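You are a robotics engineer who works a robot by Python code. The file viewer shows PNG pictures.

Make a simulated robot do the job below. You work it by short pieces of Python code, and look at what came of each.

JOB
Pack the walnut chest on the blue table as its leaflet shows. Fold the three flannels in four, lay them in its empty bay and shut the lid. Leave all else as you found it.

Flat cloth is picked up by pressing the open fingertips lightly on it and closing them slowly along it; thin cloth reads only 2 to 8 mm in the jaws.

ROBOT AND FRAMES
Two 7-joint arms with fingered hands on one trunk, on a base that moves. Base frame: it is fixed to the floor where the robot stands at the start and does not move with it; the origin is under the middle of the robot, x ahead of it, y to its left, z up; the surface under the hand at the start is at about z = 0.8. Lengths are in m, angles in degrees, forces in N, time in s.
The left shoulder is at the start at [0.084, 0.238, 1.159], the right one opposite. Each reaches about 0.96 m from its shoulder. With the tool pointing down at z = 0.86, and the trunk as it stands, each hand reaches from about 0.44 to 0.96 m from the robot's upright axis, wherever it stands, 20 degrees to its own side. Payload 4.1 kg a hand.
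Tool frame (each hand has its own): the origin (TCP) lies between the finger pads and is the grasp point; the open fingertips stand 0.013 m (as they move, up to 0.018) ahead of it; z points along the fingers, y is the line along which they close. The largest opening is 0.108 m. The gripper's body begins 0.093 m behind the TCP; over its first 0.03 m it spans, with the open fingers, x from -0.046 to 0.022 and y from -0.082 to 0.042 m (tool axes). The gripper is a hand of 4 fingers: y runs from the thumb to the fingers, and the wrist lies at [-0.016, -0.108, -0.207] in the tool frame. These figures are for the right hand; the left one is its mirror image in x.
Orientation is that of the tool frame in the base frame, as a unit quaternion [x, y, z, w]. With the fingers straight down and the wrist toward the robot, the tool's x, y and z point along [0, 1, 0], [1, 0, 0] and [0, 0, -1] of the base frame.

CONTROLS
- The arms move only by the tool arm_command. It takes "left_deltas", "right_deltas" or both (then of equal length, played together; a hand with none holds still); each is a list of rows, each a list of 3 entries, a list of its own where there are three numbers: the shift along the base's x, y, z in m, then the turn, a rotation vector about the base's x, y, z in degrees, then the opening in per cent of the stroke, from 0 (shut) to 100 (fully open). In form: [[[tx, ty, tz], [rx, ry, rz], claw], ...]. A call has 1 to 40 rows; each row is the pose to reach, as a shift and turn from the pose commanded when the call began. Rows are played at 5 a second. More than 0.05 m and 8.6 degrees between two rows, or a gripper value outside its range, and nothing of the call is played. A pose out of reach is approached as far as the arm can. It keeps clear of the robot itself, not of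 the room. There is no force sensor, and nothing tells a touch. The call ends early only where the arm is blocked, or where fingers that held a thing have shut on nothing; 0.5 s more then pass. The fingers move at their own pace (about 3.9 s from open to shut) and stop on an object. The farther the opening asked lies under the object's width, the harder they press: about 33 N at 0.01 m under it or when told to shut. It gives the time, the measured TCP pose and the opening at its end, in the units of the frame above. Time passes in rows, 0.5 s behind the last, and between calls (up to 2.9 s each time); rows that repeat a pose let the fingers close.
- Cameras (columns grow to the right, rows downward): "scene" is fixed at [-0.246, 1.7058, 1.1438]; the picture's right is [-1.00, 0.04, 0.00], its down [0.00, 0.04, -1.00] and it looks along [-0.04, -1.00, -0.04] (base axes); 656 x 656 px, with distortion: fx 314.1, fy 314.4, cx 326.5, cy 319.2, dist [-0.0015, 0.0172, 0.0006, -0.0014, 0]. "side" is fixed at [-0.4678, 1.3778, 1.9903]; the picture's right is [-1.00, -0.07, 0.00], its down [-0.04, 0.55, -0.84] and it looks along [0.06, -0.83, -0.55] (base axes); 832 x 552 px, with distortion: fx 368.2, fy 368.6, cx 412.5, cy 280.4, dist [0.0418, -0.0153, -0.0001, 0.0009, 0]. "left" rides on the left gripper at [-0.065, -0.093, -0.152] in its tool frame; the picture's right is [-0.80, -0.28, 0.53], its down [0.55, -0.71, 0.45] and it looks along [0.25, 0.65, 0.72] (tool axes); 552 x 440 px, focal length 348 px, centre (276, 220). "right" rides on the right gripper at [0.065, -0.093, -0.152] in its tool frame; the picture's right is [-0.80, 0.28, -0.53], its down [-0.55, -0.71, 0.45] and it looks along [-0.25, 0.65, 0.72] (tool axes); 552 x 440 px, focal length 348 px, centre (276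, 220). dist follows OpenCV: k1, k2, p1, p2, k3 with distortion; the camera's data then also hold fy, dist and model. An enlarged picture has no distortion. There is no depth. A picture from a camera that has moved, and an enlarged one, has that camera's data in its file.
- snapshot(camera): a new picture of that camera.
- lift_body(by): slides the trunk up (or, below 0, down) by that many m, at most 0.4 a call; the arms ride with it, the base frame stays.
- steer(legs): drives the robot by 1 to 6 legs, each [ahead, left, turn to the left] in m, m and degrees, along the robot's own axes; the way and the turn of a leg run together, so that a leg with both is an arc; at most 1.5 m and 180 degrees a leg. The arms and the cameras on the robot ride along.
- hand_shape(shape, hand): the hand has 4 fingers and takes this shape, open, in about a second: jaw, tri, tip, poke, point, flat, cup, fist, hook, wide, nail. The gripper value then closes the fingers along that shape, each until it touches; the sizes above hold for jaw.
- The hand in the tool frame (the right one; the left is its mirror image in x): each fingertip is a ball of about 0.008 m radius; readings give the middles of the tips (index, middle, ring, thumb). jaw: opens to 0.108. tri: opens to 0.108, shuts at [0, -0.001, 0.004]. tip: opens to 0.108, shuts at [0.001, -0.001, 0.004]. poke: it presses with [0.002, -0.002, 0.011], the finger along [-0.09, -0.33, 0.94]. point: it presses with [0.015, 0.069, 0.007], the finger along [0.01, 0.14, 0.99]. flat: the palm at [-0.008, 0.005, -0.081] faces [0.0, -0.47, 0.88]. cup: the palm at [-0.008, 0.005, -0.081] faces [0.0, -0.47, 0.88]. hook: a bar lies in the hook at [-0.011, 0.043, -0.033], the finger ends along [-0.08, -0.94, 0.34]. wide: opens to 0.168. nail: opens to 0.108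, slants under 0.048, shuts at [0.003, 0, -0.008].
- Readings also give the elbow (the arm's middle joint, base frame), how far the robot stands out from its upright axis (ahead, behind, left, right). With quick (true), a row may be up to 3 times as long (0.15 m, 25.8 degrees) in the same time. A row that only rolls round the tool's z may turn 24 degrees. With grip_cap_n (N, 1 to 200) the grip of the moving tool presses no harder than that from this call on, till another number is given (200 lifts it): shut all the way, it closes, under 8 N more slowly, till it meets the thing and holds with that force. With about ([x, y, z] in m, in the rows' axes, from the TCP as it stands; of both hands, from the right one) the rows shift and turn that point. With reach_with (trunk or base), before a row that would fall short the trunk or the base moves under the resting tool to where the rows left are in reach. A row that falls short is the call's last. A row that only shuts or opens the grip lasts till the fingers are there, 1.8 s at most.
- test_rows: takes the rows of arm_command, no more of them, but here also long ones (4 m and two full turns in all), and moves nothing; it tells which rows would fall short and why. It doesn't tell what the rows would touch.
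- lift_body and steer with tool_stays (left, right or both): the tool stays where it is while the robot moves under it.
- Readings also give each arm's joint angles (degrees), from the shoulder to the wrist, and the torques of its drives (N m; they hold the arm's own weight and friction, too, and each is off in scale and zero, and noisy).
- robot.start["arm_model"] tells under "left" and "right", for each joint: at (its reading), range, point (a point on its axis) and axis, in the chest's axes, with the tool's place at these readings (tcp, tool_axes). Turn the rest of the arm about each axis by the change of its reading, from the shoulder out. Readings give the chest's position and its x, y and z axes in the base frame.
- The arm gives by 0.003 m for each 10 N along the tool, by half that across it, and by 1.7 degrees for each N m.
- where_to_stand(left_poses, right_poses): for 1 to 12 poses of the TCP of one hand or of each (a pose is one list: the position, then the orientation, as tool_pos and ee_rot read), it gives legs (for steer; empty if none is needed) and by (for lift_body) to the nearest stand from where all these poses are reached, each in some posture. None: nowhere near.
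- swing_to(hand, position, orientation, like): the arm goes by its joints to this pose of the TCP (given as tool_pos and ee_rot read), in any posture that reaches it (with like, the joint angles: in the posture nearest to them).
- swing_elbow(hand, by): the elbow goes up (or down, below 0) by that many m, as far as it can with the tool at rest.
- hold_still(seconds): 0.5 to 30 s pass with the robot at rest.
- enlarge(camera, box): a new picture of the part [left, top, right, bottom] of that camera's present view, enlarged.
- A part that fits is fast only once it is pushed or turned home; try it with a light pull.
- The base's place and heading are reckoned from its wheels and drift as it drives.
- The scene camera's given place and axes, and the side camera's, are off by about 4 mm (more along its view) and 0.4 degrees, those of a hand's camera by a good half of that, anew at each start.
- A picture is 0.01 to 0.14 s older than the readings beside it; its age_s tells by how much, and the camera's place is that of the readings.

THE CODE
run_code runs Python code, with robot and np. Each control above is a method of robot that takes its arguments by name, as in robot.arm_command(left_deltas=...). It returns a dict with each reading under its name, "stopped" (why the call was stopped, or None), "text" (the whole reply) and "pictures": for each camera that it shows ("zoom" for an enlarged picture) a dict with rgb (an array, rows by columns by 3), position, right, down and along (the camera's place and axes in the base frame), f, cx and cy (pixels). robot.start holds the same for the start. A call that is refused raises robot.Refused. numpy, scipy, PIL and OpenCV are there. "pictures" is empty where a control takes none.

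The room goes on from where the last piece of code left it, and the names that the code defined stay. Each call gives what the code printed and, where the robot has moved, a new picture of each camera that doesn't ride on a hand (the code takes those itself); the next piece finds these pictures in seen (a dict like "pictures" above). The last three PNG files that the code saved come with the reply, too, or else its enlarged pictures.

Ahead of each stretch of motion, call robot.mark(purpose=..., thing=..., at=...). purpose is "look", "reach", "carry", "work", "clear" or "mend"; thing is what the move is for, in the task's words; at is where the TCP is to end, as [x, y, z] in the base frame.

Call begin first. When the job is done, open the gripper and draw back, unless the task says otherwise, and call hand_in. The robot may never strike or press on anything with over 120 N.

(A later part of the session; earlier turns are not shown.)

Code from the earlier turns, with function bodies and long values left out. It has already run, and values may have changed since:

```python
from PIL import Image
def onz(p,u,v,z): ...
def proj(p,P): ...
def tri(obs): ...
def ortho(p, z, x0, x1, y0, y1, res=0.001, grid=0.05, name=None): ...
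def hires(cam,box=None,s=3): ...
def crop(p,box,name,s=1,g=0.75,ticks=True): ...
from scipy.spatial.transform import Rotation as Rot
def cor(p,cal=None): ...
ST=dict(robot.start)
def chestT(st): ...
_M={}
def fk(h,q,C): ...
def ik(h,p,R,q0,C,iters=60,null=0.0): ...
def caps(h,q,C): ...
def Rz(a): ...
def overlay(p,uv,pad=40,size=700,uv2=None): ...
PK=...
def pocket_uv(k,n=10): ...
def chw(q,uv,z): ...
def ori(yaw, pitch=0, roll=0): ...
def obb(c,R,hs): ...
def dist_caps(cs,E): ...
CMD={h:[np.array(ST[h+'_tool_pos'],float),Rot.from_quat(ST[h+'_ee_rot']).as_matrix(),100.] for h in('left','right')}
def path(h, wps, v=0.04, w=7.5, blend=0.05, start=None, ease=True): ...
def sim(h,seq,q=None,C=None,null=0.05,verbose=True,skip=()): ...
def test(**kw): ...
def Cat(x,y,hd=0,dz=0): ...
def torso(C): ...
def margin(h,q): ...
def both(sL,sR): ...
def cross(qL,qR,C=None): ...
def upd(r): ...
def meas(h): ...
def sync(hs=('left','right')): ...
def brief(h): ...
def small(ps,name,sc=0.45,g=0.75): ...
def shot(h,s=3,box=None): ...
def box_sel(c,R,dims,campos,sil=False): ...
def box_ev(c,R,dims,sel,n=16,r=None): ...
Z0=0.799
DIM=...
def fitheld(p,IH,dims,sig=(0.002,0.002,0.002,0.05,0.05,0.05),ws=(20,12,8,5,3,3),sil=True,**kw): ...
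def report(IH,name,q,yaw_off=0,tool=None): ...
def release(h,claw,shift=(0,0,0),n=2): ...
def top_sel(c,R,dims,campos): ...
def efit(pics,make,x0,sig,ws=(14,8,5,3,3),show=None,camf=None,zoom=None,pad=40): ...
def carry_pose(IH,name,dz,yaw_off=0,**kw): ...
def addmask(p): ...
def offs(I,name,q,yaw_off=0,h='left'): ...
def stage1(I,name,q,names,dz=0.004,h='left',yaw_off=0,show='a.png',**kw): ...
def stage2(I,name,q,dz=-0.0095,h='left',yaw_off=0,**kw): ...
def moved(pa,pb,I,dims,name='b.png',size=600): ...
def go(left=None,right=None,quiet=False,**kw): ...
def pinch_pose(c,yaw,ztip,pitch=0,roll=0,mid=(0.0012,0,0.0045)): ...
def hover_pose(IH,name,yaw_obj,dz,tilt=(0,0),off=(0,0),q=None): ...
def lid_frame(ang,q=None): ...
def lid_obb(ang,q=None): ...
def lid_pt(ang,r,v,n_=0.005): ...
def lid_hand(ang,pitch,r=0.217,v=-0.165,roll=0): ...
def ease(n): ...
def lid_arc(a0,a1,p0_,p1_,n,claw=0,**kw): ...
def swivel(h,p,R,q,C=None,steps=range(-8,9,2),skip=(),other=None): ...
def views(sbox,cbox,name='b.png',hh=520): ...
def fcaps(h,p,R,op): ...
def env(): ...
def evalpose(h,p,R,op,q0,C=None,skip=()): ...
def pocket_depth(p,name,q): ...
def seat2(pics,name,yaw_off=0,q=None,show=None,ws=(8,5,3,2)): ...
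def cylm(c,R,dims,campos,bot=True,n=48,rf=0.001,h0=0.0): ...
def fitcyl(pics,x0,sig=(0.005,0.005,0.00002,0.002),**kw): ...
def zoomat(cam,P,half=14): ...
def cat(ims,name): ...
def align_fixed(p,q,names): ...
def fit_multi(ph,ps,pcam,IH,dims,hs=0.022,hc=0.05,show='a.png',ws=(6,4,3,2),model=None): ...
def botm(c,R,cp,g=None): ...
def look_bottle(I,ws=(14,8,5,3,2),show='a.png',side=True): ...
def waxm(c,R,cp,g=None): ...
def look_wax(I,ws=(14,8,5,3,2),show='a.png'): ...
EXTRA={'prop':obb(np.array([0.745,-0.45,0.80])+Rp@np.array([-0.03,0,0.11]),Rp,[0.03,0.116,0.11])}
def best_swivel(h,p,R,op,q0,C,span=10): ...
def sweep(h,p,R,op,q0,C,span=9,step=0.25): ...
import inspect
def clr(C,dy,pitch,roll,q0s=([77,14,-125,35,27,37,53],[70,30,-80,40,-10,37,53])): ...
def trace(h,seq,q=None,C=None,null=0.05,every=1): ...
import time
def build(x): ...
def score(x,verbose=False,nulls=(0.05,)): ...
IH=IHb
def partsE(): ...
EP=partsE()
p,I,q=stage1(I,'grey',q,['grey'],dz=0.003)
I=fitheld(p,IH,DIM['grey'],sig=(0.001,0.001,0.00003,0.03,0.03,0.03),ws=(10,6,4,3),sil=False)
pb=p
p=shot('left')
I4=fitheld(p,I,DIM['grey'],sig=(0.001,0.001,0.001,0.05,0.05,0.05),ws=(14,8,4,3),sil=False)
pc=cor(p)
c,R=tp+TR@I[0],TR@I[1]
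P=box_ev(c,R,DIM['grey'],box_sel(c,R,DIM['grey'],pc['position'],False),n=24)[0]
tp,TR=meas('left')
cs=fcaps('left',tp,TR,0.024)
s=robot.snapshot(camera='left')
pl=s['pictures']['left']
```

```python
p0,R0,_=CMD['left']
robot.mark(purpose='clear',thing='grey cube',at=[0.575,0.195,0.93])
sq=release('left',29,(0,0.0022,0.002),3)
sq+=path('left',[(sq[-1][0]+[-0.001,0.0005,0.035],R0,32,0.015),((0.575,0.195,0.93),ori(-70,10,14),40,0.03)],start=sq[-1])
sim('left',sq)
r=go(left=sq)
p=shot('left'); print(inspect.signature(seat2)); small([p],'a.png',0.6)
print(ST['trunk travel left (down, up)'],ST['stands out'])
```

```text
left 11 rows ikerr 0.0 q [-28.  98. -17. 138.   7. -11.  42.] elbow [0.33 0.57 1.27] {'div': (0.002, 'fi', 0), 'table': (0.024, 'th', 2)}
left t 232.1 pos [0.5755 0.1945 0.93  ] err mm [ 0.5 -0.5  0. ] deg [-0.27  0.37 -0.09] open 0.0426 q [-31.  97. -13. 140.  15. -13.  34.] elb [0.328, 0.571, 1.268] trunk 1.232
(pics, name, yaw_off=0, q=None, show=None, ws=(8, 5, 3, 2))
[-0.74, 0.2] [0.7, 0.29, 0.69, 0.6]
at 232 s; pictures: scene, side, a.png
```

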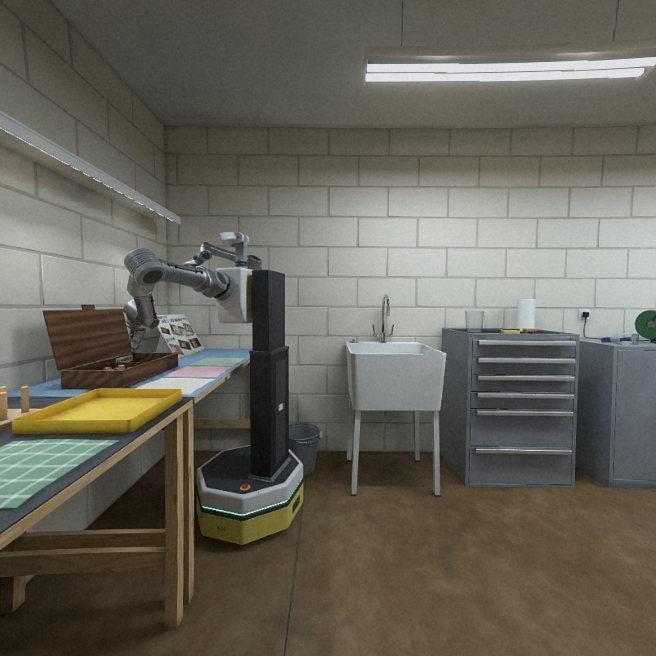

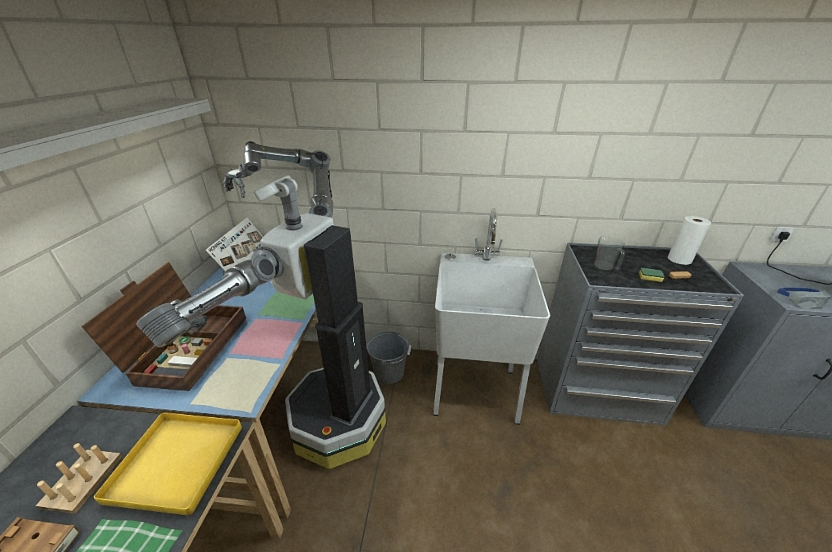

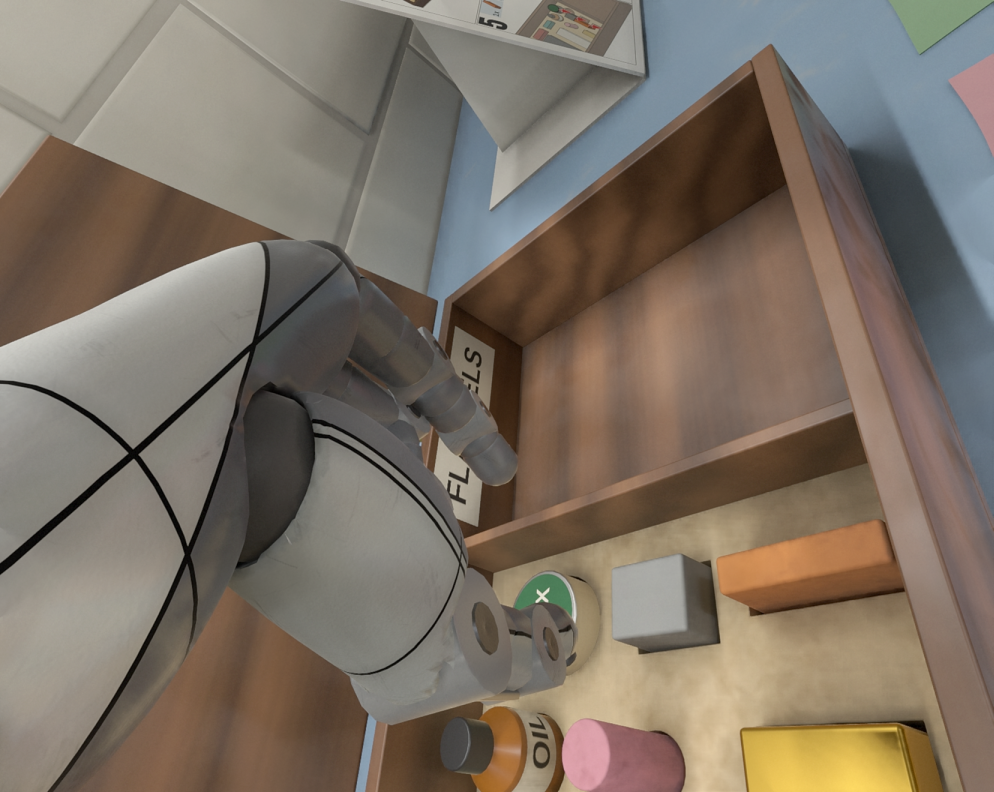

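```python
seat2([p],'grey',show='a.png')
ps=hires('side',[110,270,330,430],5); pcs=cor(ps)
ortho(pcs,Z0+0.001,0.10,0.62,-0.35,0.60,res=0.0008,name='b.png')
views([280,230,570,480],[180,320,470,560],'c.png')
```

```text
grey seat off mm [ 0.1 -0.4 -0.4] deg [-1.2 -1.5 -2. ] {'n': 49, 'med': 0.11, 'inl': 1.0}
at 232 s; pictures: a.png, b.png, c.png
```

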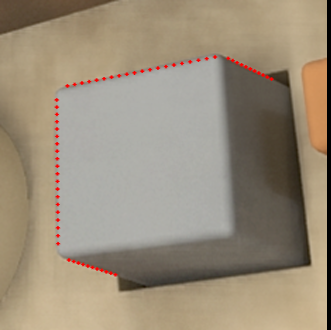

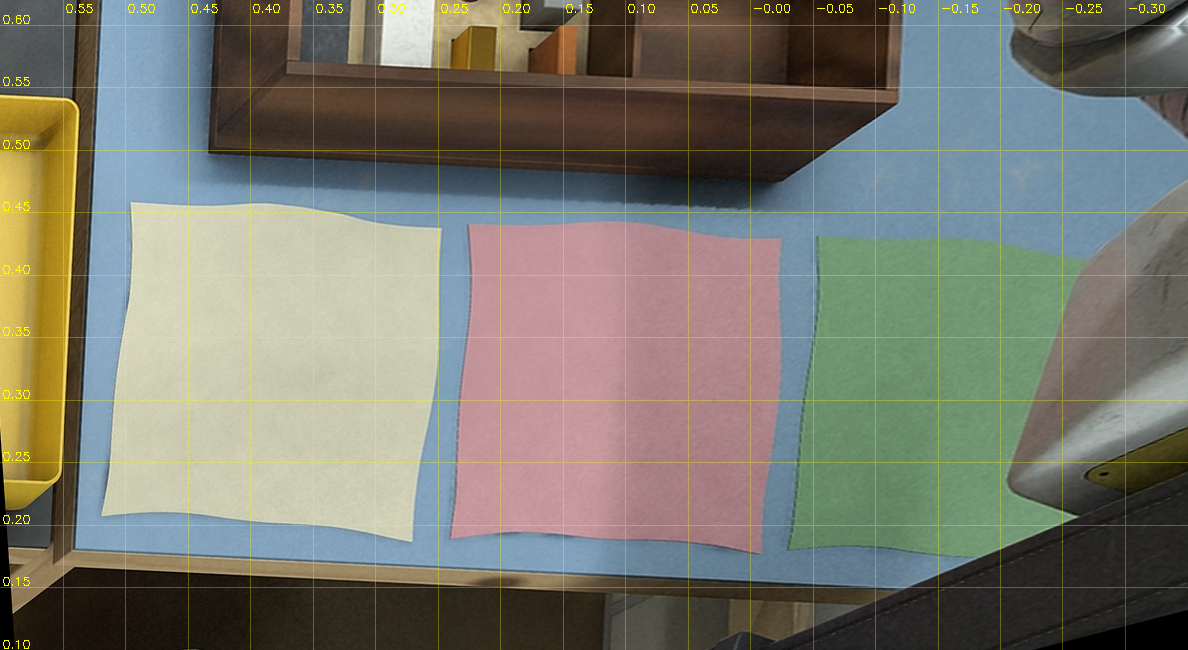

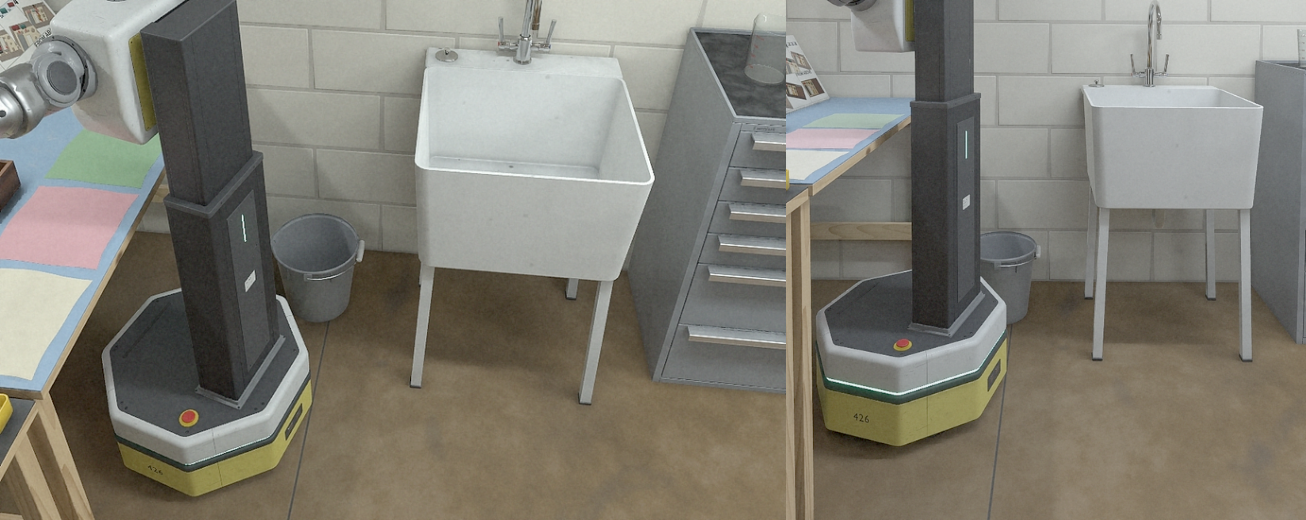

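```python
za=robot.enlarge(camera='side',box=[280,230,570,480])['pictures']['zoom']; za['cam']='side'; zb=robot.enlarge(camera='scene',box=[180,320,470,560])['pictures']['zoom']; zb['cam']='scene'
print(za['rgb'].shape,zb['rgb'].shape)
ka=za['rgb'].shape[0]/520; kb=zb['rgb'].shape[0]/520; A=cor(za); B=cor(zb)
for n,(u,v) in dict(sinklegFL=(415,387),sinklegFR=(584,404),bucketfront=(318,322)).items(): print(n,onz(A,u*ka,v*ka,0).round(3))
for n,(u,v) in dict(sinklegFL=(1097,360),sinklegBL=(1089,298),bucket=(1005,323)).items(): print(n,onz(B,(u-786)*kb,v*kb,0).round(3))
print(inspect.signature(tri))
for n,a,b in [('sink rim FL',(417,168),(1094,107)),('sink rim BL',(427,50),(1083,85)),('bucket rim right',(357,250),(1037,245)),('estop',(189,417),(902,344)),('base corner',(195,495),(898,446))]:
    print(n,tri([(A,a[0]*ka,a[1]*ka),(B,(b[0]-786)*kb,b[1]*kb)]))
ortho(cor(hires('side',[260,300,560,490],3)),0.0,-0.8,0.5,-0.8,0.7,res=0.002,grid=0.1,name='a.png')
```

```text
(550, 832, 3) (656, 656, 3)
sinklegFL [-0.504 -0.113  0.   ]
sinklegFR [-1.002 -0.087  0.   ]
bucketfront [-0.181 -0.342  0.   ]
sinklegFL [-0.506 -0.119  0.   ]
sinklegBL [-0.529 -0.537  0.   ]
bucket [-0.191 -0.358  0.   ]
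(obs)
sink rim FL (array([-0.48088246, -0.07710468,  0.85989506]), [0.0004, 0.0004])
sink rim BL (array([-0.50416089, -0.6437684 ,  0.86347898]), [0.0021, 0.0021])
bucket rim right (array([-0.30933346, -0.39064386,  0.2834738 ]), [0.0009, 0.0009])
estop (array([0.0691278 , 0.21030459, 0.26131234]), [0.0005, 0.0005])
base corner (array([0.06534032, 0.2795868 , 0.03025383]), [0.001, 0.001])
at 232 s; pictures: a.png
```

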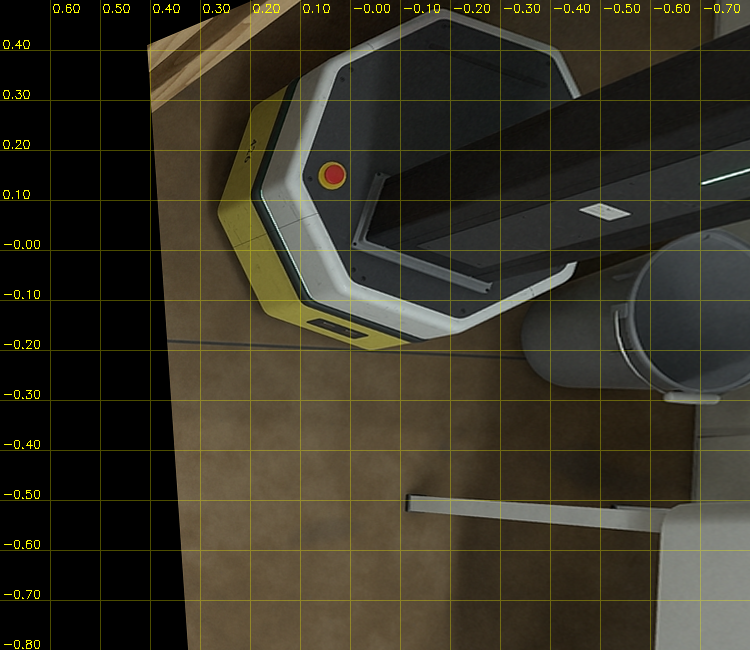

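```python
print(np.array(ST['right_fingertips']),ST['right_opening']); print(np.array(ST['left_fingertips']),ST['left_opening'])
res=0.0008
def o2w(u,v,x1=0.62,y1=0.60,res=0.0008): return np.array([x1-v*res,y1-u*res])
FL={'cream':[o2w(101,516),o2w(412,541),o2w(441,228),o2w(131,202)],'pink':[o2w(451,539),o2w(762,553),o2w(781,239),o2w(468,225)],'green':[o2w(789,549),None,None,o2w(817,236)]}
for k,v in FL.items():
    print(k,[None if a is None else a.round(4) for a in v])
    if v[1] is not None: print('  sides',[round(float(np.linalg.norm(v[i]-v[(i+1)%4])),4) for i in range(4)],'centre',np.mean(v,0).round(4),'yaw',np.degrees(np.arctan2(*(v[3]-v[0]+v[2]-v[1])[::-1])).round(1))
```

```text
[[ 0.0097  0.0452  0.005 ]
 [-0.0089  0.0449  0.004 ]
 [-0.0284  0.0463  0.0003]
 [-0.0048 -0.0445  0.0026]] 0.0751
[[-0.0004  0.0289  0.0046]
 [ 0.0102 -0.0037 -0.0507]
 [ 0.0269 -0.008  -0.0603]
 [ 0.0021 -0.0291  0.0031]] 0.0426
cream [array([0.2072, 0.5192]), array([0.1872, 0.2704]), array([0.4376, 0.2472]), array([0.4584, 0.4952])]
  sides [0.2496, 0.2515, 0.2489, 0.2523] centre [0.3226 0.383 ] yaw -5.4
pink [array([0.1888, 0.2392]), array([ 0.1776, -0.0096]), array([ 0.4288, -0.0248]), array([0.44  , 0.2256])]
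  sides [0.2491, 0.2517, 0.2507, 0.2516] centre [0.3088 0.1076] yaw -3.3
green [array([ 0.1808, -0.0312]), None, None, array([ 0.4312, -0.0536])]
at 232 s; pictures: none, as the robot has not moved
```

```python
FC={'cream':(0.3226,0.383,-5.4),'pink':(0.3088,0.1076,-3.3),'green':(0.296,-0.167,-4.8)}
EXTRA['sink']=obb(np.array([-0.78,-0.38,0.43]),np.eye(3),[0.30,0.31,0.44])
QL0=np.radians([20,40,-40,110,20,-40,20]); QR0=None
print(np.degrees(_M['right'][5]).round(0).T); print(robot.start['left_joint angles'],robot.start['right_joint angles'])
def fl(name,u,v,z): 
    cx,cy,a=FC[name]; return np.r_[np.array([cx,cy])+Rz(np.radians(a))[:2,:2]@[u,v],z]
def keyposes(name,h2):
    a=FC[name][2]; K={'left':[],'right':[]}
    for h,s in(('left',1),('right',-1)):
        K[h]+=[(fl(name,0,s*0.102,0.811),ori(a,1)),(fl(name,0.11,s*0.102,0.955),ori(a,10)),(fl(name,-0.02,s*0.102,0.82),ori(a,28))]
    s=1 if h2=='left' else -1
    K2=[(fl(name,0.04,0,0.812),ori(a-90*s,1)),(fl(name,0.06,0,0.97),ori(a-60*s,1)),(np.array([0.70,0.055,0.96]),ori(-3,10)),(np.array([0.585,0.06,0.83]),ori(-3,25))]
    return K,K2
def evalstand(b,name,h2,verbose=False):
    C=Cat(*b); K,K2=keyposes(name,h2); E={**env()}; T=torso(C); out=[]; Qs={}
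    for h in('left','right'):
        q=np.radians(robot.start[h+'_joint angles']); Qs[h]=[]
        for i,(p,R) in enumerate(K[h]+(K2 if h==h2 else [])):
            q,e=ik(h,p,R,q,C,iters=60,null=0.15); cs=caps(h,q,C); P=fk(h,q,C)[2]
            d=min(dist_caps(cs,E)); dt=min(dist_caps({k:v for k,v in cs.items() if k!='upper'},T))
            out.append((e,margin(h,q),d[0],dt[0],abs(np.degrees(q[5])))); Qs[h].append(q)
            if verbose: print(h,i,round(e,3),np.degrees(q).round(0),'elb',P[3].round(2),round(d[0],3),d[1:],round(dt[0],3))
    o=np.array(out); cr=cross(Qs['left'][:3],Qs['right'][:3],C)
    return 'e%.3f m%2d env%.3f tor%.3f j6 %2d cr%.3f'%(o[:,0].max(),o[:,1].min(),o[:,2].min(),o[:,3].min(),o[:,4].min(),cr[0])
for b in [(-0.15,0.05,-10,0.08),(-0.15,0.05,-10,0.16),(-0.15,0.05,-10,0.24),(-0.18,0.11,-3,0.10),(-0.18,0.11,-3,0.16),(-0.18,0.11,-3,0.22),(-0.2,0.2,0,0.16)]:
    print(b)
    for name,h2 in(('green','right'),('pink','right'),('pink','left'),('cream','left')): print('   ',name,h2,evalstand(b,name,h2))
```

```text
[[ -66.  -23. -147.    2. -164. -115. -172.]
 [ 170.  147.  147.  144.  164.  115.  172.]]
[39.3, 81.6, -2.9, 131.1, 79.6, -96.2, 51.7] [97.6, 51.6, -55.3, 105.5, -104.3, 98.9, -108.2]
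(-0.15, 0.05, -10, 0.08)
    green right e0.452 m 1 env0.032 tor0.135 j6 42 cr0.029
    pink right e0.000 m 4 env0.032 tor0.118 j6  1 cr0.032
    pink left e0.000 m 4 env0.032 tor0.118 j6 16 cr0.032
    cream left e0.215 m 1 env0.047 tor0.118 j6 22 cr0.031
(-0.15, 0.05, -10, 0.16)
    green right e0.076 m 1 env0.032 tor0.166 j6  4 cr0.030
    pink right e0.075 m 1 env0.032 tor0.167 j6 14 cr0.032
    pink left e0.000 m 9 env0.032 tor0.167 j6  3 cr0.032
    cream left e0.185 m 1 env0.032 tor0.191 j6 12 cr0.032
(-0.15, 0.05, -10, 0.24)
    green right e0.058 m 1 env0.032 tor0.164 j6  1 cr0.028
    pink right e0.268 m 1 env0.032 tor0.205 j6 17 cr0.032
    pink left e0.000 m 2 env0.032 tor0.207 j6  7 cr0.032
    cream left e0.262 m 1 env0.032 tor0.162 j6  1 cr0.032
(-0.18, 0.11, -3, 0.1)
    green right e0.054 m 1 env0.032 tor0.157 j6 13 cr0.032
    pink right e0.000 m 5 env0.032 tor0.164 j6  4 cr0.029
    pink left e0.000 m 5 env0.032 tor0.164 j6  1 cr0.029
    cream left e0.000 m 2 env0.032 tor0.164 j6 25 cr0.032
(-0.18, 0.11, -3, 0.16)
    green right e0.006 m 1 env0.032 tor0.147 j6 11 cr0.031
    pink right e0.000 m 3 env0.032 tor0.200 j6 13 cr0.031
    pink left e0.000 m 3 env0.032 tor0.200 j6  3 cr0.031
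    cream left e0.002 m 1 env0.032 tor0.193 j6 17 cr0.032
(-0.18, 0.11, -3, 0.22)
    green right e0.057 m 1 env0.032 tor0.141 j6 10 cr0.032
    pink right e0.052 m 1 env0.032 tor0.229 j6 16 cr0.032
    pink left e0.001 m 1 env0.032 tor0.206 j6  9 cr0.032
    cream left e0.037 m 1 env0.032 tor0.183 j6  9 cr0.032
(-0.2, 0.2, 0, 0.16)
    green right e0.484 m 1 env0.031 tor0.135 j6  6 cr0.032
    pink right e0.059 m 1 env0.031 tor0.205 j6  2 cr-0.000
    pink left e0.423 m 1 env0.070 tor0.190 j6  1 cr-0.000
    cream left e0.538 m 1 env0.032 tor0.201 j6 13 cr0.032
at 232 s; pictures: none, as the robot has not moved
```

```python
SEEDS=[np.radians(s) for s in([30,40,-20,120,40,-50,30],[0,40,-20,120,-20,50,0],[40,70,-60,120,80,-70,50],[60,40,-60,110,-100,70,-100],[-10,20,0,120,0,30,0],[-10,20,0,120,0,-30,0],[20,60,-40,130,120,-50,-40])]
def interp(K,step=0.05):
    out=[K[0]]
    for a,b in zip(K[:-1],K[1:]):
        rv=Rot.from_matrix(b[1]@a[1].T).as_rotvec(); n=max(1,int(max(np.linalg.norm(b[0]-a[0])/step,np.linalg.norm(rv)/0.25))+1)
        out+=[(a[0]+s*(b[0]-a[0]),Rot.from_rotvec(rv*s).as_matrix()@a[1]) for s in np.linspace(0,1,n+1)[1:]]
    return out
def follow(h,K,C,q0,null=0.1):
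    q,e=ik(h,K[0][0],K[0][1],q0,C,iters=80,null=null); 
    if e>0.002: return None
    qs=[q]; em=e
    for p,R in interp(K)[1:]:
        q,e=ik(h,p,R,q,C,iters=10,null=null); qs.append(q); em=max(em,e)
    return em,min(margin(h,a) for a in qs),min(abs(np.degrees(a[5])) for a in qs),qs
def bestf(h,K,C):
    o=[follow(h,K,C,s) for s in SEEDS]; o=[a for a in o if a and a[0]<0.003]
    if not o: return None
    return max(o,key=lambda a:min(a[1],25)+0.3*min(a[2],25))
def show(o): return 'none' if o is None else 'm%2d j6 %2d %s->%s'%(o[1],o[2],np.degrees(o[3][0]).round(0).astype(int),np.degrees(o[3][-1]).round(0).astype(int))
t=time.time()
for b in [(-0.18,0.11,-3,0.08),(-0.18,0.11,-3,0.18)]:
    C=Cat(*b); print(b)
    for name in FC:
        for h in('left','right'):
            K,K2=keyposes(name,h); print('  ',name,h,'F1',show(bestf(h,K[h],C)),'| F2',show(bestf(h,K2,C)))
print(time.time()-t)
```

```text
(-0.18, 0.11, -3, 0.08)
   cream left F1 m19 j6 26 [  9  79 -51 123  13 -44  74]->[-21  61 -25 116 -38 -27  92] | F2 m21 j6 58 [ 28  61 -39 105  97 -66 -61]->[ 45  14 -63  72 -15 -60  83]
   cream right F1 m12 j6 97 [ 33 -10 -68  87 -11 -99  78]->[ 30  -8 -85  85 -37 -98  91] | F2 m23 j6 24 [  84    0 -101   74   81  -24    8]->[ 58  24 -85  77  -4 -62 102]
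   pink left F1 m16 j6 51 [  0   2 -31 123 -16 -88  27]->[-16  10 -39 122 -43 -52  45] | F2 m18 j6 59 [ 41  36 -56 110  69 -62 -24]->[ 45  14 -62  72 -16 -60  82]
   pink right F1 m15 j6 58 [  2   0 -36 120 -21 -89  32]->[-11  10 -47 119 -49 -58  53] | F2 m21 j6 59 [ 42  30 -56 107  65 -64 -21]->[ 43  16 -59  74 -16 -59  79]
   green left F1 m15 j6 90 [ 28  -5 -64  95 -13 -97  69]->[ 24   0 -80  94 -42 -90  83] | F2 m26 j6 51 [ 61   4 -72  78  66 -51 -12]->[ 49  17 -70  73 -12 -61  89]
   green right F1 m14 j6 44 [ 13  74 -55 128   9 -55  80]->[-12  65 -41 121 -42 -44 100] | F2 m17 j6 57 [ 30  60 -43 109  92 -61 -50]->[ 44  16 -61  75 -15 -60  81]
(-0.18, 0.11, -3, 0.18)
   cream left F1 m27 j6 22 [ -9  27  -6 111  19 -61  10]->[-23  21  -3 111  17 -22   3] | F2 m24 j6 38 [ 36  60 -61  93 104 -51 -72]->[ 43   8 -66  53 -26 -47  95]
   cream right F1 m15 j6 87 [ 44  -4 -88  78   5 -87 102]->[ 37  -7 -99  71 -25 -94 112] | F2 m15 j6 35 [ 62  -8 -84  55  72 -35 -15]->[ 44  13 -72  56 -22 -49  99]
   pink left F1 m28 j6 42 [  2  18 -43 111 -14 -73  49]->[-13  17 -43 104 -56 -43  72] | F2 m24 j6 42 [ 45  36 -74  98  71 -43 -28]->[ 42   8 -64  52 -27 -47  94]
   pink right F1 m29 j6 50 [  3  13 -47 108 -18 -76  52]->[ -9  16 -50 102 -58 -51  77] | F2 m26 j6 45 [ 42  29 -68  95  65 -49 -27]->[ 38   8 -58  55 -30 -45  89]
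   green left F1 m24 j6 85 [ 41   3 -86  86   2 -85  95]->[ 33   2 -95  80 -32 -89 106] | F2 m22 j6 35 [ 62  -1 -86  63  76 -36 -19]->[ 45  10 -73  53 -22 -49 100]
   green right F1 m26 j6 28 [  7  63 -55 113   0 -48  78]->[-17  47 -32 103 -56 -29 101] | F2 m23 j6 44 [ 28  53 -49  97  90 -55 -60]->[ 38   8 -56  55 -30 -45  88]
5.356173038482666
at 232 s; pictures: none, as the robot has not moved
```

```python
def leg_to(x,y,hd):
    bx,by,bh=ST['robot x, y, heading']; D=np.radians(hd-bh); d=Rz(np.radians(bh))[:2,:2].T@np.array([x-bx,y-by])
    V=np.eye(2) if abs(D)<1e-6 else np.array([[np.sin(D),-(1-np.cos(D))],[1-np.cos(D),np.sin(D)]])/D
    a=np.linalg.solve(V,d); return [round(float(a[0]),4),round(float(a[1]),4),round(hd-bh,2)]
print(ST['robot x, y, heading']); L=leg_to(-0.18,0.12,-3); print(L)
robot.mark(purpose='reach',thing='cream flannel',at=fl('cream',0,0.102,0.811).round(3).tolist())
r=robot.lift_body(by=0.10); upd(r); print(r['stopped'])
r=robot.steer(legs=[L]); upd(r); sync(); print(r['stopped'],ST['robot x, y, heading'],ST['chest position']); brief('left'); brief('right')
```

```text
[0.0831, 0.001, -19.2]
[-0.282, 0.0663, 16.2]
None
None [-0.1796, 0.1205, -3.1] [-0.18, 0.1217, 1.3326]
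left t 236.6 pos [0.2379 0.4465 1.03  ] err mm [0. 0. 0.] deg [0. 0. 0.] open 0.0428 q [-30.  97. -14. 140.  14. -13.  34.] elb [-0.105, 0.739, 1.367] trunk 1.333
right t 236.6 pos [ 0.4418 -0.1664  1.4007] err mm [0. 0. 0.] deg [0. 0. 0.] open 0.0751 q [ 109.   81.  -79.  103. -101.   68. -128.] elb [0.061, -0.419, 1.526] trunk 1.333
at 237 s; pictures: scene, side
```

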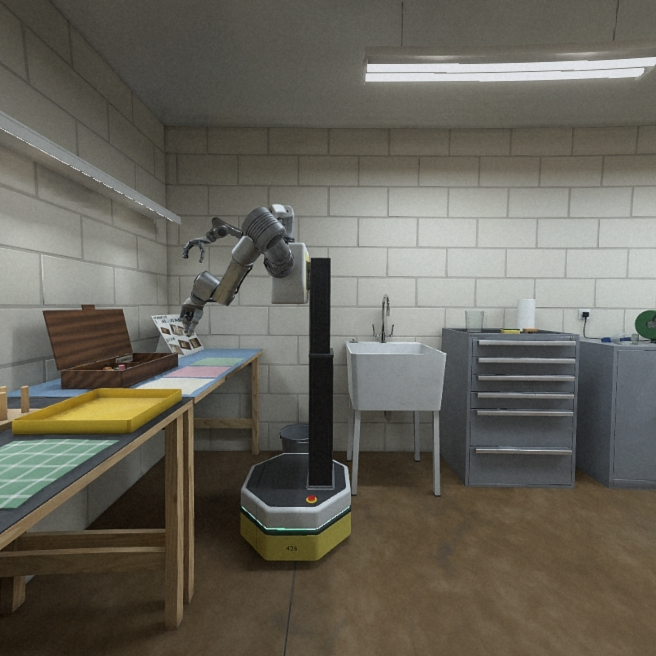

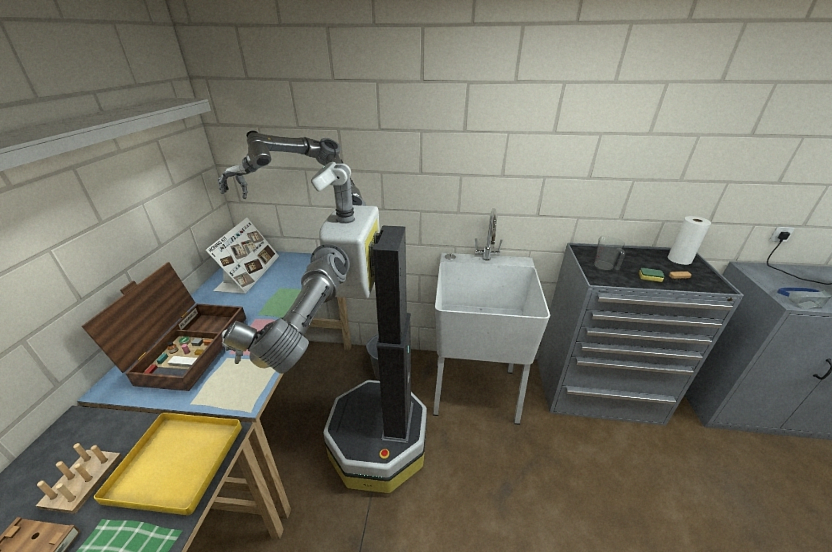

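```python
pR=shot('right',2); pL=shot('left',2); ps=hires('side',[110,270,330,430],5)
a=ortho(cor(ps),Z0+0.001,0.10,0.62,-0.35,0.60,res=0.0008); b=ortho(cor(pR),Z0+0.001,0.10,0.62,-0.35,0.60,res=0.0008); c=ortho(cor(pL),Z0+0.001,0.10,0.62,-0.35,0.60,res=0.0008)
Image.fromarray(a).save('a.png'); Image.fromarray(b).save('b.png'); Image.fromarray(c).save('c.png')
```

```text
at 237 s; pictures: a.png, b.png, c.png
```

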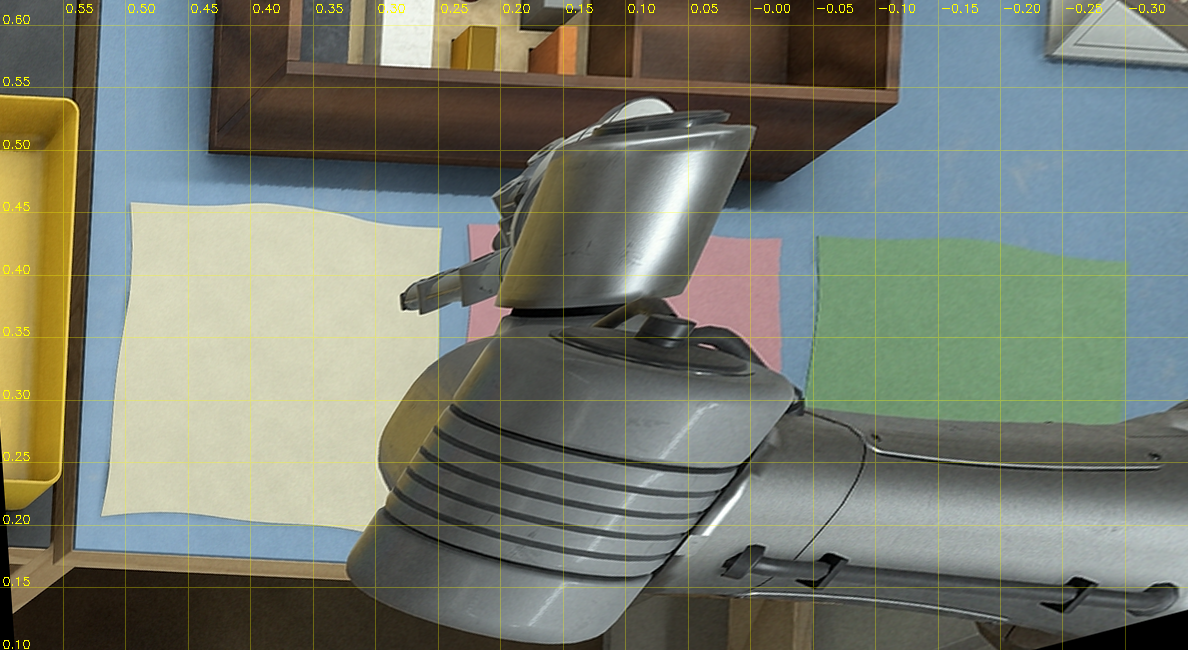

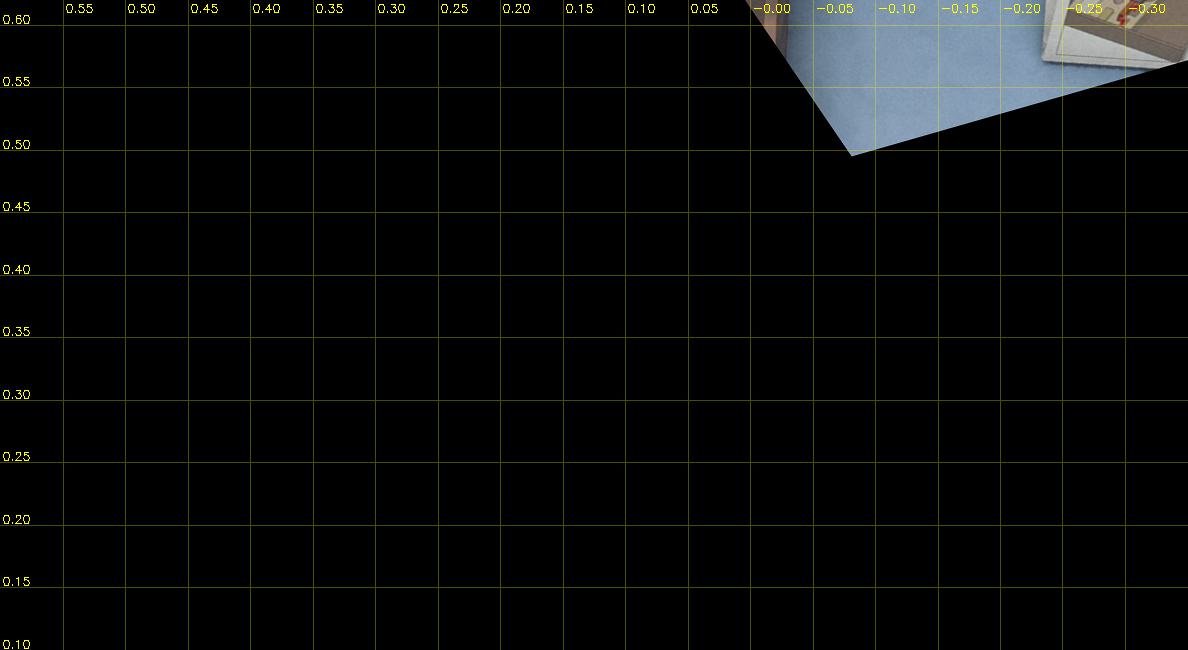

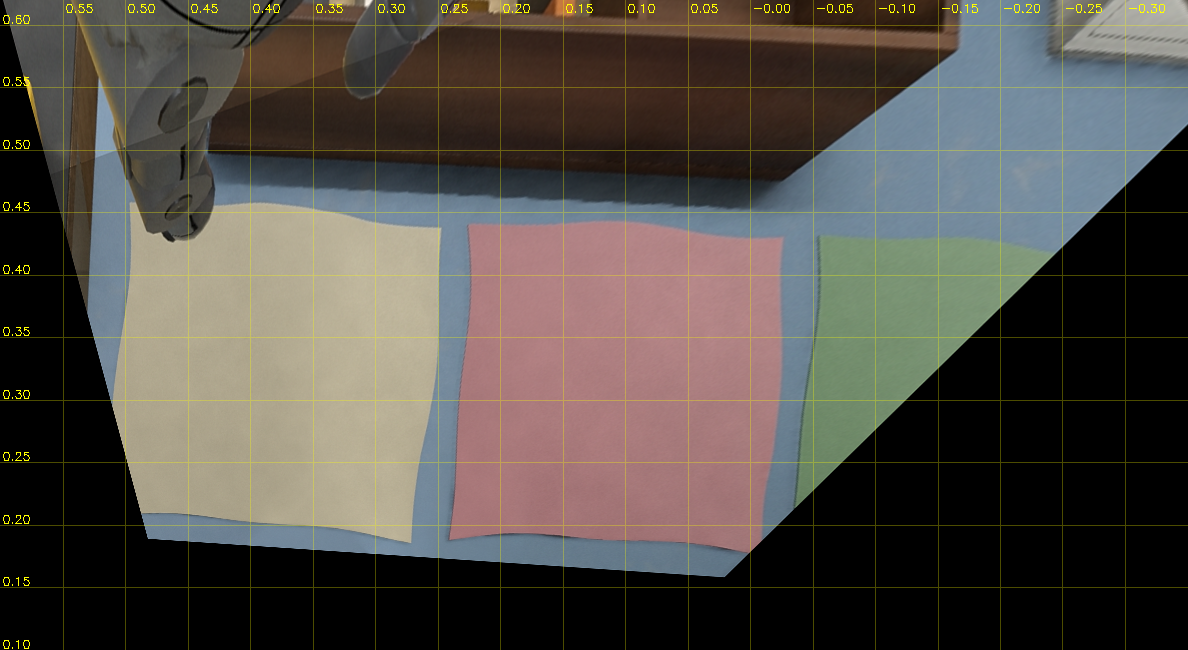

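```python
FC['green']=(0.2954,-0.166,-4.8)
C=chestT(ST); qR=np.radians(ST['right_joint angles']); qL=np.radians(ST['left_joint angles'])
for pt in [(0.315,0.25,0.92),(0.32,0.15,0.98),(0.34,0.05,1.05)]:
    Rt=ori(-5.4,1); qt,e=ik('right',np.array(pt),Rt,np.radians([44,-4,-88,78,5,-87,102]),C,iters=100,null=0.1)
    print(pt,np.degrees(qt).round(0),e)
    for s in np.linspace(0,1,9):
        q=qR+s*(qt-qR); p_,R_,P,A=fk('right',q,C); cs=caps('right',q,C); cs.update(fcaps('right',p_,R_,0.075))
        print('   ',p_.round(2),'z',R_[:,2].round(1),'elb',P[3].round(2),[round(a,3) if isinstance(a,float) else a for a in min(dist_caps(cs,env()))],round(cross([qL],[q])[0],3),round(min(dist_caps({k:v for k,v in cs.items() if k!='upper'},torso(C)))[0],3))
```

```text
(0.315, 0.25, 0.92) [ 57.   6. -88. 101.  18. -99. 107.] 2.3843018143585703e-05
    [ 0.44 -0.17  1.4 ] z [ 0.3 -0.  -1. ] elb [ 0.06 -0.42  1.53] [np.float64(0.214), 'elbow', 'sidewall'] 0.361 0.359
    [0.43 0.01 1.37] z [ 0.1  0.6 -0.8] elb [ 0.12 -0.39  1.5 ] [np.float64(0.244), 'elbow', 'sidewall'] 0.361 0.355
    [0.42 0.13 1.38] z [-0.   1.  -0.2] elb [ 0.17 -0.36  1.47] [np.float64(0.277), 'cam', 'shelf'] 0.362 0.351
    [0.44 0.19 1.39] z [0.2 0.9 0.4] elb [ 0.21 -0.32  1.42] [np.float64(0.301), 'cam', 'shelf'] 0.359 0.349
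    [0.49 0.22 1.35] z [0.7 0.5 0.5] elb [ 0.24 -0.28  1.36] [np.float64(0.32), 'th', 'shelf'] 0.303 0.347
    [0.51 0.22 1.26] z [1.  0.1 0. ] elb [ 0.25 -0.24  1.29] [np.float64(0.283), 'th', 'tab'] 0.259 0.333
    [0.49 0.23 1.13] z [ 0.8 -0.  -0.6] elb [ 0.25 -0.19  1.23] [np.float64(0.229), 'th', 'front'] 0.212 0.305
    [0.42 0.24 1.01] z [ 0.4 -0.1 -0.9] elb [ 0.24 -0.15  1.17] [np.float64(0.138), 'fi', 'front'] 0.122 0.257
    [0.32 0.25 0.92] z [ 0. -0. -1.] elb [ 0.21 -0.1   1.12] [np.float64(0.108), 'th', 'table'] 0.07 0.185
(0.32, 0.15, 0.98) [ 69.  24. -93. 121.  29. -98. 117.] 2.5117528782380685e-05
    [ 0.44 -0.17  1.4 ] z [ 0.3 -0.  -1. ] elb [ 0.06 -0.42  1.53] [np.float64(0.214), 'elbow', 'sidewall'] 0.361 0.359
    [0.42 0.   1.38] z [ 0.1  0.6 -0.8] elb [ 0.11 -0.4   1.51] [np.float64(0.236), 'elbow', 'sidewall'] 0.361 0.347
    [0.39 0.12 1.4 ] z [-0.   1.  -0.2] elb [ 0.15 -0.38  1.48] [np.float64(0.261), 'elbow', 'sidewall'] 0.362 0.337
    [0.4  0.17 1.42] z [0.3 0.9 0.4] elb [ 0.18 -0.35  1.45] [np.float64(0.287), 'elbow', 'sidewall'] 0.362 0.331
    [0.44 0.19 1.39] z [0.7 0.5 0.4] elb [ 0.21 -0.32  1.41] [np.float64(0.309), 'th', 'shelf'] 0.334 0.327
    [0.47 0.18 1.3 ] z [ 1.   0.2 -0.1] elb [ 0.24 -0.29  1.36] [np.float64(0.338), 'th', 'tab'] 0.297 0.325
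    [0.46 0.18 1.18] z [ 0.8  0.  -0.6] elb [ 0.25 -0.26  1.32] [np.float64(0.286), 'th', 'front'] 0.269 0.306
    [0.4  0.17 1.07] z [ 0.3 -0.  -0.9] elb [ 0.25 -0.23  1.27] [np.float64(0.2), 'fi', 'front'] 0.202 0.249
    [0.32 0.15 0.98] z [ 0. -0. -1.] elb [ 0.25 -0.19  1.22] [np.float64(0.148), 'fi', 'front'] 0.16 0.187
(0.34, 0.05, 1.05) [ 74.  43. -90. 134.  34. -93. 113.] 2.7323313852188097e-05
    [ 0.44 -0.17  1.4 ] z [ 0.3 -0.  -1. ] elb [ 0.06 -0.42  1.53] [np.float64(0.214), 'elbow', 'sidewall'] 0.361 0.359
    [ 0.41 -0.01  1.38] z [ 0.1  0.6 -0.8] elb [ 0.09 -0.41  1.51] [np.float64(0.227), 'elbow', 'sidewall'] 0.361 0.34
    [0.37 0.1  1.41] z [-0.   1.  -0.2] elb [ 0.12 -0.39  1.49] [np.float64(0.242), 'elbow', 'sidewall'] 0.362 0.325
    [0.38 0.14 1.45] z [0.2 0.9 0.4] elb [ 0.15 -0.38  1.47] [np.float64(0.257), 'elbow', 'sidewall'] 0.362 0.315
    [0.42 0.14 1.44] z [0.7 0.5 0.4] elb [ 0.18 -0.36  1.44] [np.float64(0.273), 'elbow', 'sidewall'] 0.363 0.31
    [0.46 0.12 1.36] z [ 1.   0.2 -0. ] elb [ 0.2  -0.35  1.41] [np.float64(0.289), 'elbow', 'sidewall'] 0.363 0.306
    [0.45 0.1  1.25] z [ 0.8  0.  -0.6] elb [ 0.21 -0.33  1.37] [np.float64(0.306), 'elbow', 'sidewall'] 0.351 0.301
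    [0.41 0.08 1.14] z [ 0.4 -0.  -0.9] elb [ 0.22 -0.31  1.33] [np.float64(0.262), 'th', 'front'] 0.304 0.257
    [0.34 0.05 1.05] z [ 0. -0. -1.] elb [ 0.23 -0.29  1.29] [np.float64(0.188), 'fi', 'front'] 0.272 0.21
at 237 s; pictures: none, as the robot has not moved
```

```python
pt=np.array([0.315,0.255,0.92]); Rt=ori(-5.4,1.5)
qt,e=ik('right',pt,Rt,np.radians([44,-4,-88,78,5,-87,102]),C,iters=100,null=0.1)
robot.mark(purpose='reach',thing='cream flannel',at=fl('cream',0,-0.102,0.811).round(3).tolist())
r=robot.swing_to(hand='right',position=pt.tolist(),orientation=Rot.from_matrix(Rt).as_quat().tolist(),like=np.degrees(qt).round(1).tolist()); upd(r); sync(); print(r['stopped']); brief('right')
r=robot.hand_shape(shape='jaw',hand='left'); upd(r); sync(); CMD['left'][2]=100; brief('left')
OPN=44
pL_,pR_=fl('cream',0,0.102,0.84),fl('cream',0,-0.102,0.84)
sL=path('left',[(pL_+[0,0,0.02],Rt,OPN+4,0.02),(pL_,Rt,OPN,0.015)],w=6); sR=path('right',[(pR_,Rt,OPN,0.01)])
sL,sR=both(sL,sR); qsL=sim('left',sL); qsR=sim('right',sR); print(cross(qsL,qsR)); test(left=sL,right=sR)
```

```text
None
right t 241.0 pos [0.3144 0.2547 0.9202] err mm [0. 0. 0.] deg [0. 0. 0.] open 0.0753 q [  54.    5.  -85.  100.   14. -101.  104.] elb [0.193, -0.092, 1.104] trunk 1.333
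left t 241.9 pos [0.2379 0.4469 1.03  ] err mm [0. 0. 0.] deg [0. 0. 0.] open 0.1033 q [-30.  96. -14. 140.  14. -14.  34.] elb [-0.104, 0.739, 1.367] trunk 1.333
left 14 rows ikerr 0.0 q [ -0.  61. -39. 114.  12. -46.  57.] elbow [-0.06  0.68  1.13] {'table': (0.028, 'th', 13), 'tray': (0.022, 'fr', 13)}
right 14 rows ikerr 0.0 q [ 52.  -0. -92.  85.  12. -90. 108.] elbow [ 0.17 -0.06  1.09] {'table': (0.028, 'th', 10)}
(np.float64(0.032003367598233926), 'cam', 'cam', 13)
every row is in reach
left fingertips at the last pose, as now bent (base frame): [[0.392, 0.471, 0.838], [0.389, 0.489, 0.838], [0.39, 0.507, 0.841], [0.272, 0.497, 0.836]]
right fingertips at the last pose, as now bent (base frame): [[0.359, 0.287, 0.837], [0.357, 0.269, 0.837], [0.357, 0.25, 0.841], [0.268, 0.281, 0.835]]
at 242 s; pictures: scene, side
```

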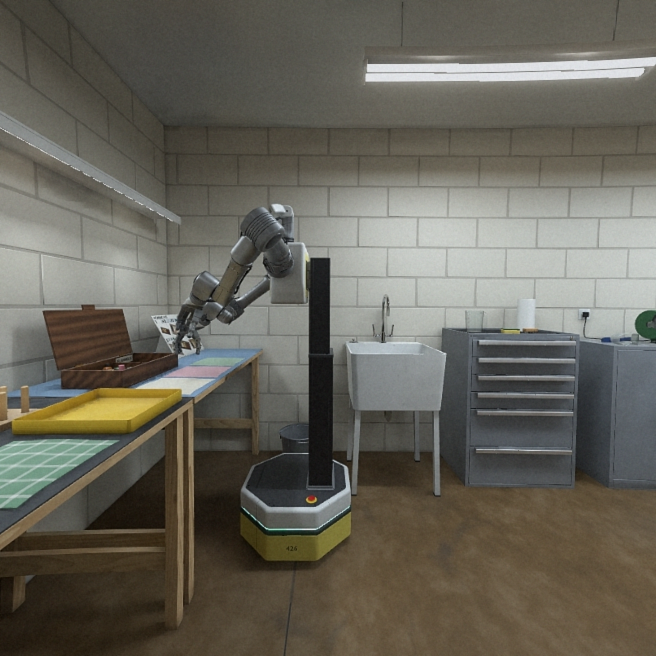

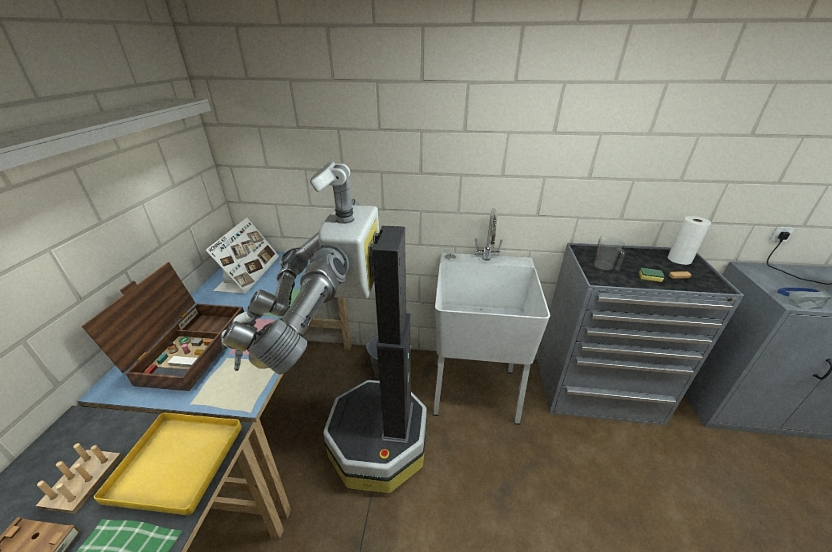

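```python
ZP=0.8118; Rt=ori(-5.4,1.4)
pL_,pR_=fl('cream',0,0.102,ZP),fl('cream',0,-0.102,ZP)
sL=path('left',[(pL_+[0,0,0.05],Rt,OPN,0.02),(pL_+[0,0,0.012],Rt,OPN,0.018),(pL_,Rt,OPN,0.005)],w=6); sR=path('right',[(pR_+[0,0,0.05],Rt,OPN,0.0065),(pR_+[0,0,0.012],Rt,OPN,0.018),(pR_,Rt,OPN,0.005)])
print(len(sL),len(sR)); sL,sR=both(sL,sR); qsL=sim('left',sL); qsR=sim('right',sR); print(cross(qsL,qsR))
r=go(left=sL,right=sR,grip_cap_n=20)
print(np.array(ST['left_fingertips'])); print(np.array(ST['right_fingertips']))
pL=shot('left',2); pR=shot('right',2); small([pL,pR],'a.png',0.6)
```

```text
17 17
left 17 rows ikerr 0.0 q [ -0.  58. -40. 110.  10. -44.  56.] elbow [-0.06  0.67  1.11] {'table': (0.0, 'fi', 16), 'tray': (0.021, 'fr', 14)}
right 17 rows ikerr 0.0 q [ 50.  -1. -94.  81.  11. -86. 109.] elbow [ 0.16 -0.06  1.08] {'table': (0.0, 'fi', 16)}
(np.float64(0.03200319670516691), 'cam', 'cam', 14)
left t 245.7 pos [0.3319 0.4841 0.8144] err mm [-0.3 -0.4  2.6] deg [-0.09  0.11 -0.28] open 0.0473 q [ -3.  54. -34. 111.  13. -46.  49.] elb [-0.078, 0.656, 1.095] trunk 1.333
right t 245.7 pos [0.3126 0.2817 0.8132] err mm [-0.4  0.2  1.4] deg [-0.09  0.27  0.45] open 0.0479 q [ 49.  -1. -93.  82.  10. -87. 107.] elb [0.162, -0.058, 1.076] trunk 1.333
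[[-0.0085  0.0309  0.0043]
 [ 0.0102  0.0314  0.0041]
 [ 0.0272  0.0316 -0.0003]
 [ 0.0029 -0.0321  0.0026]]
[[ 0.0091  0.0306  0.0038]
 [-0.0099  0.0315  0.0044]
 [-0.0273  0.0326 -0.0003]
 [-0.0028 -0.0317  0.0037]]
at 246 s; pictures: scene, side, a.png
```

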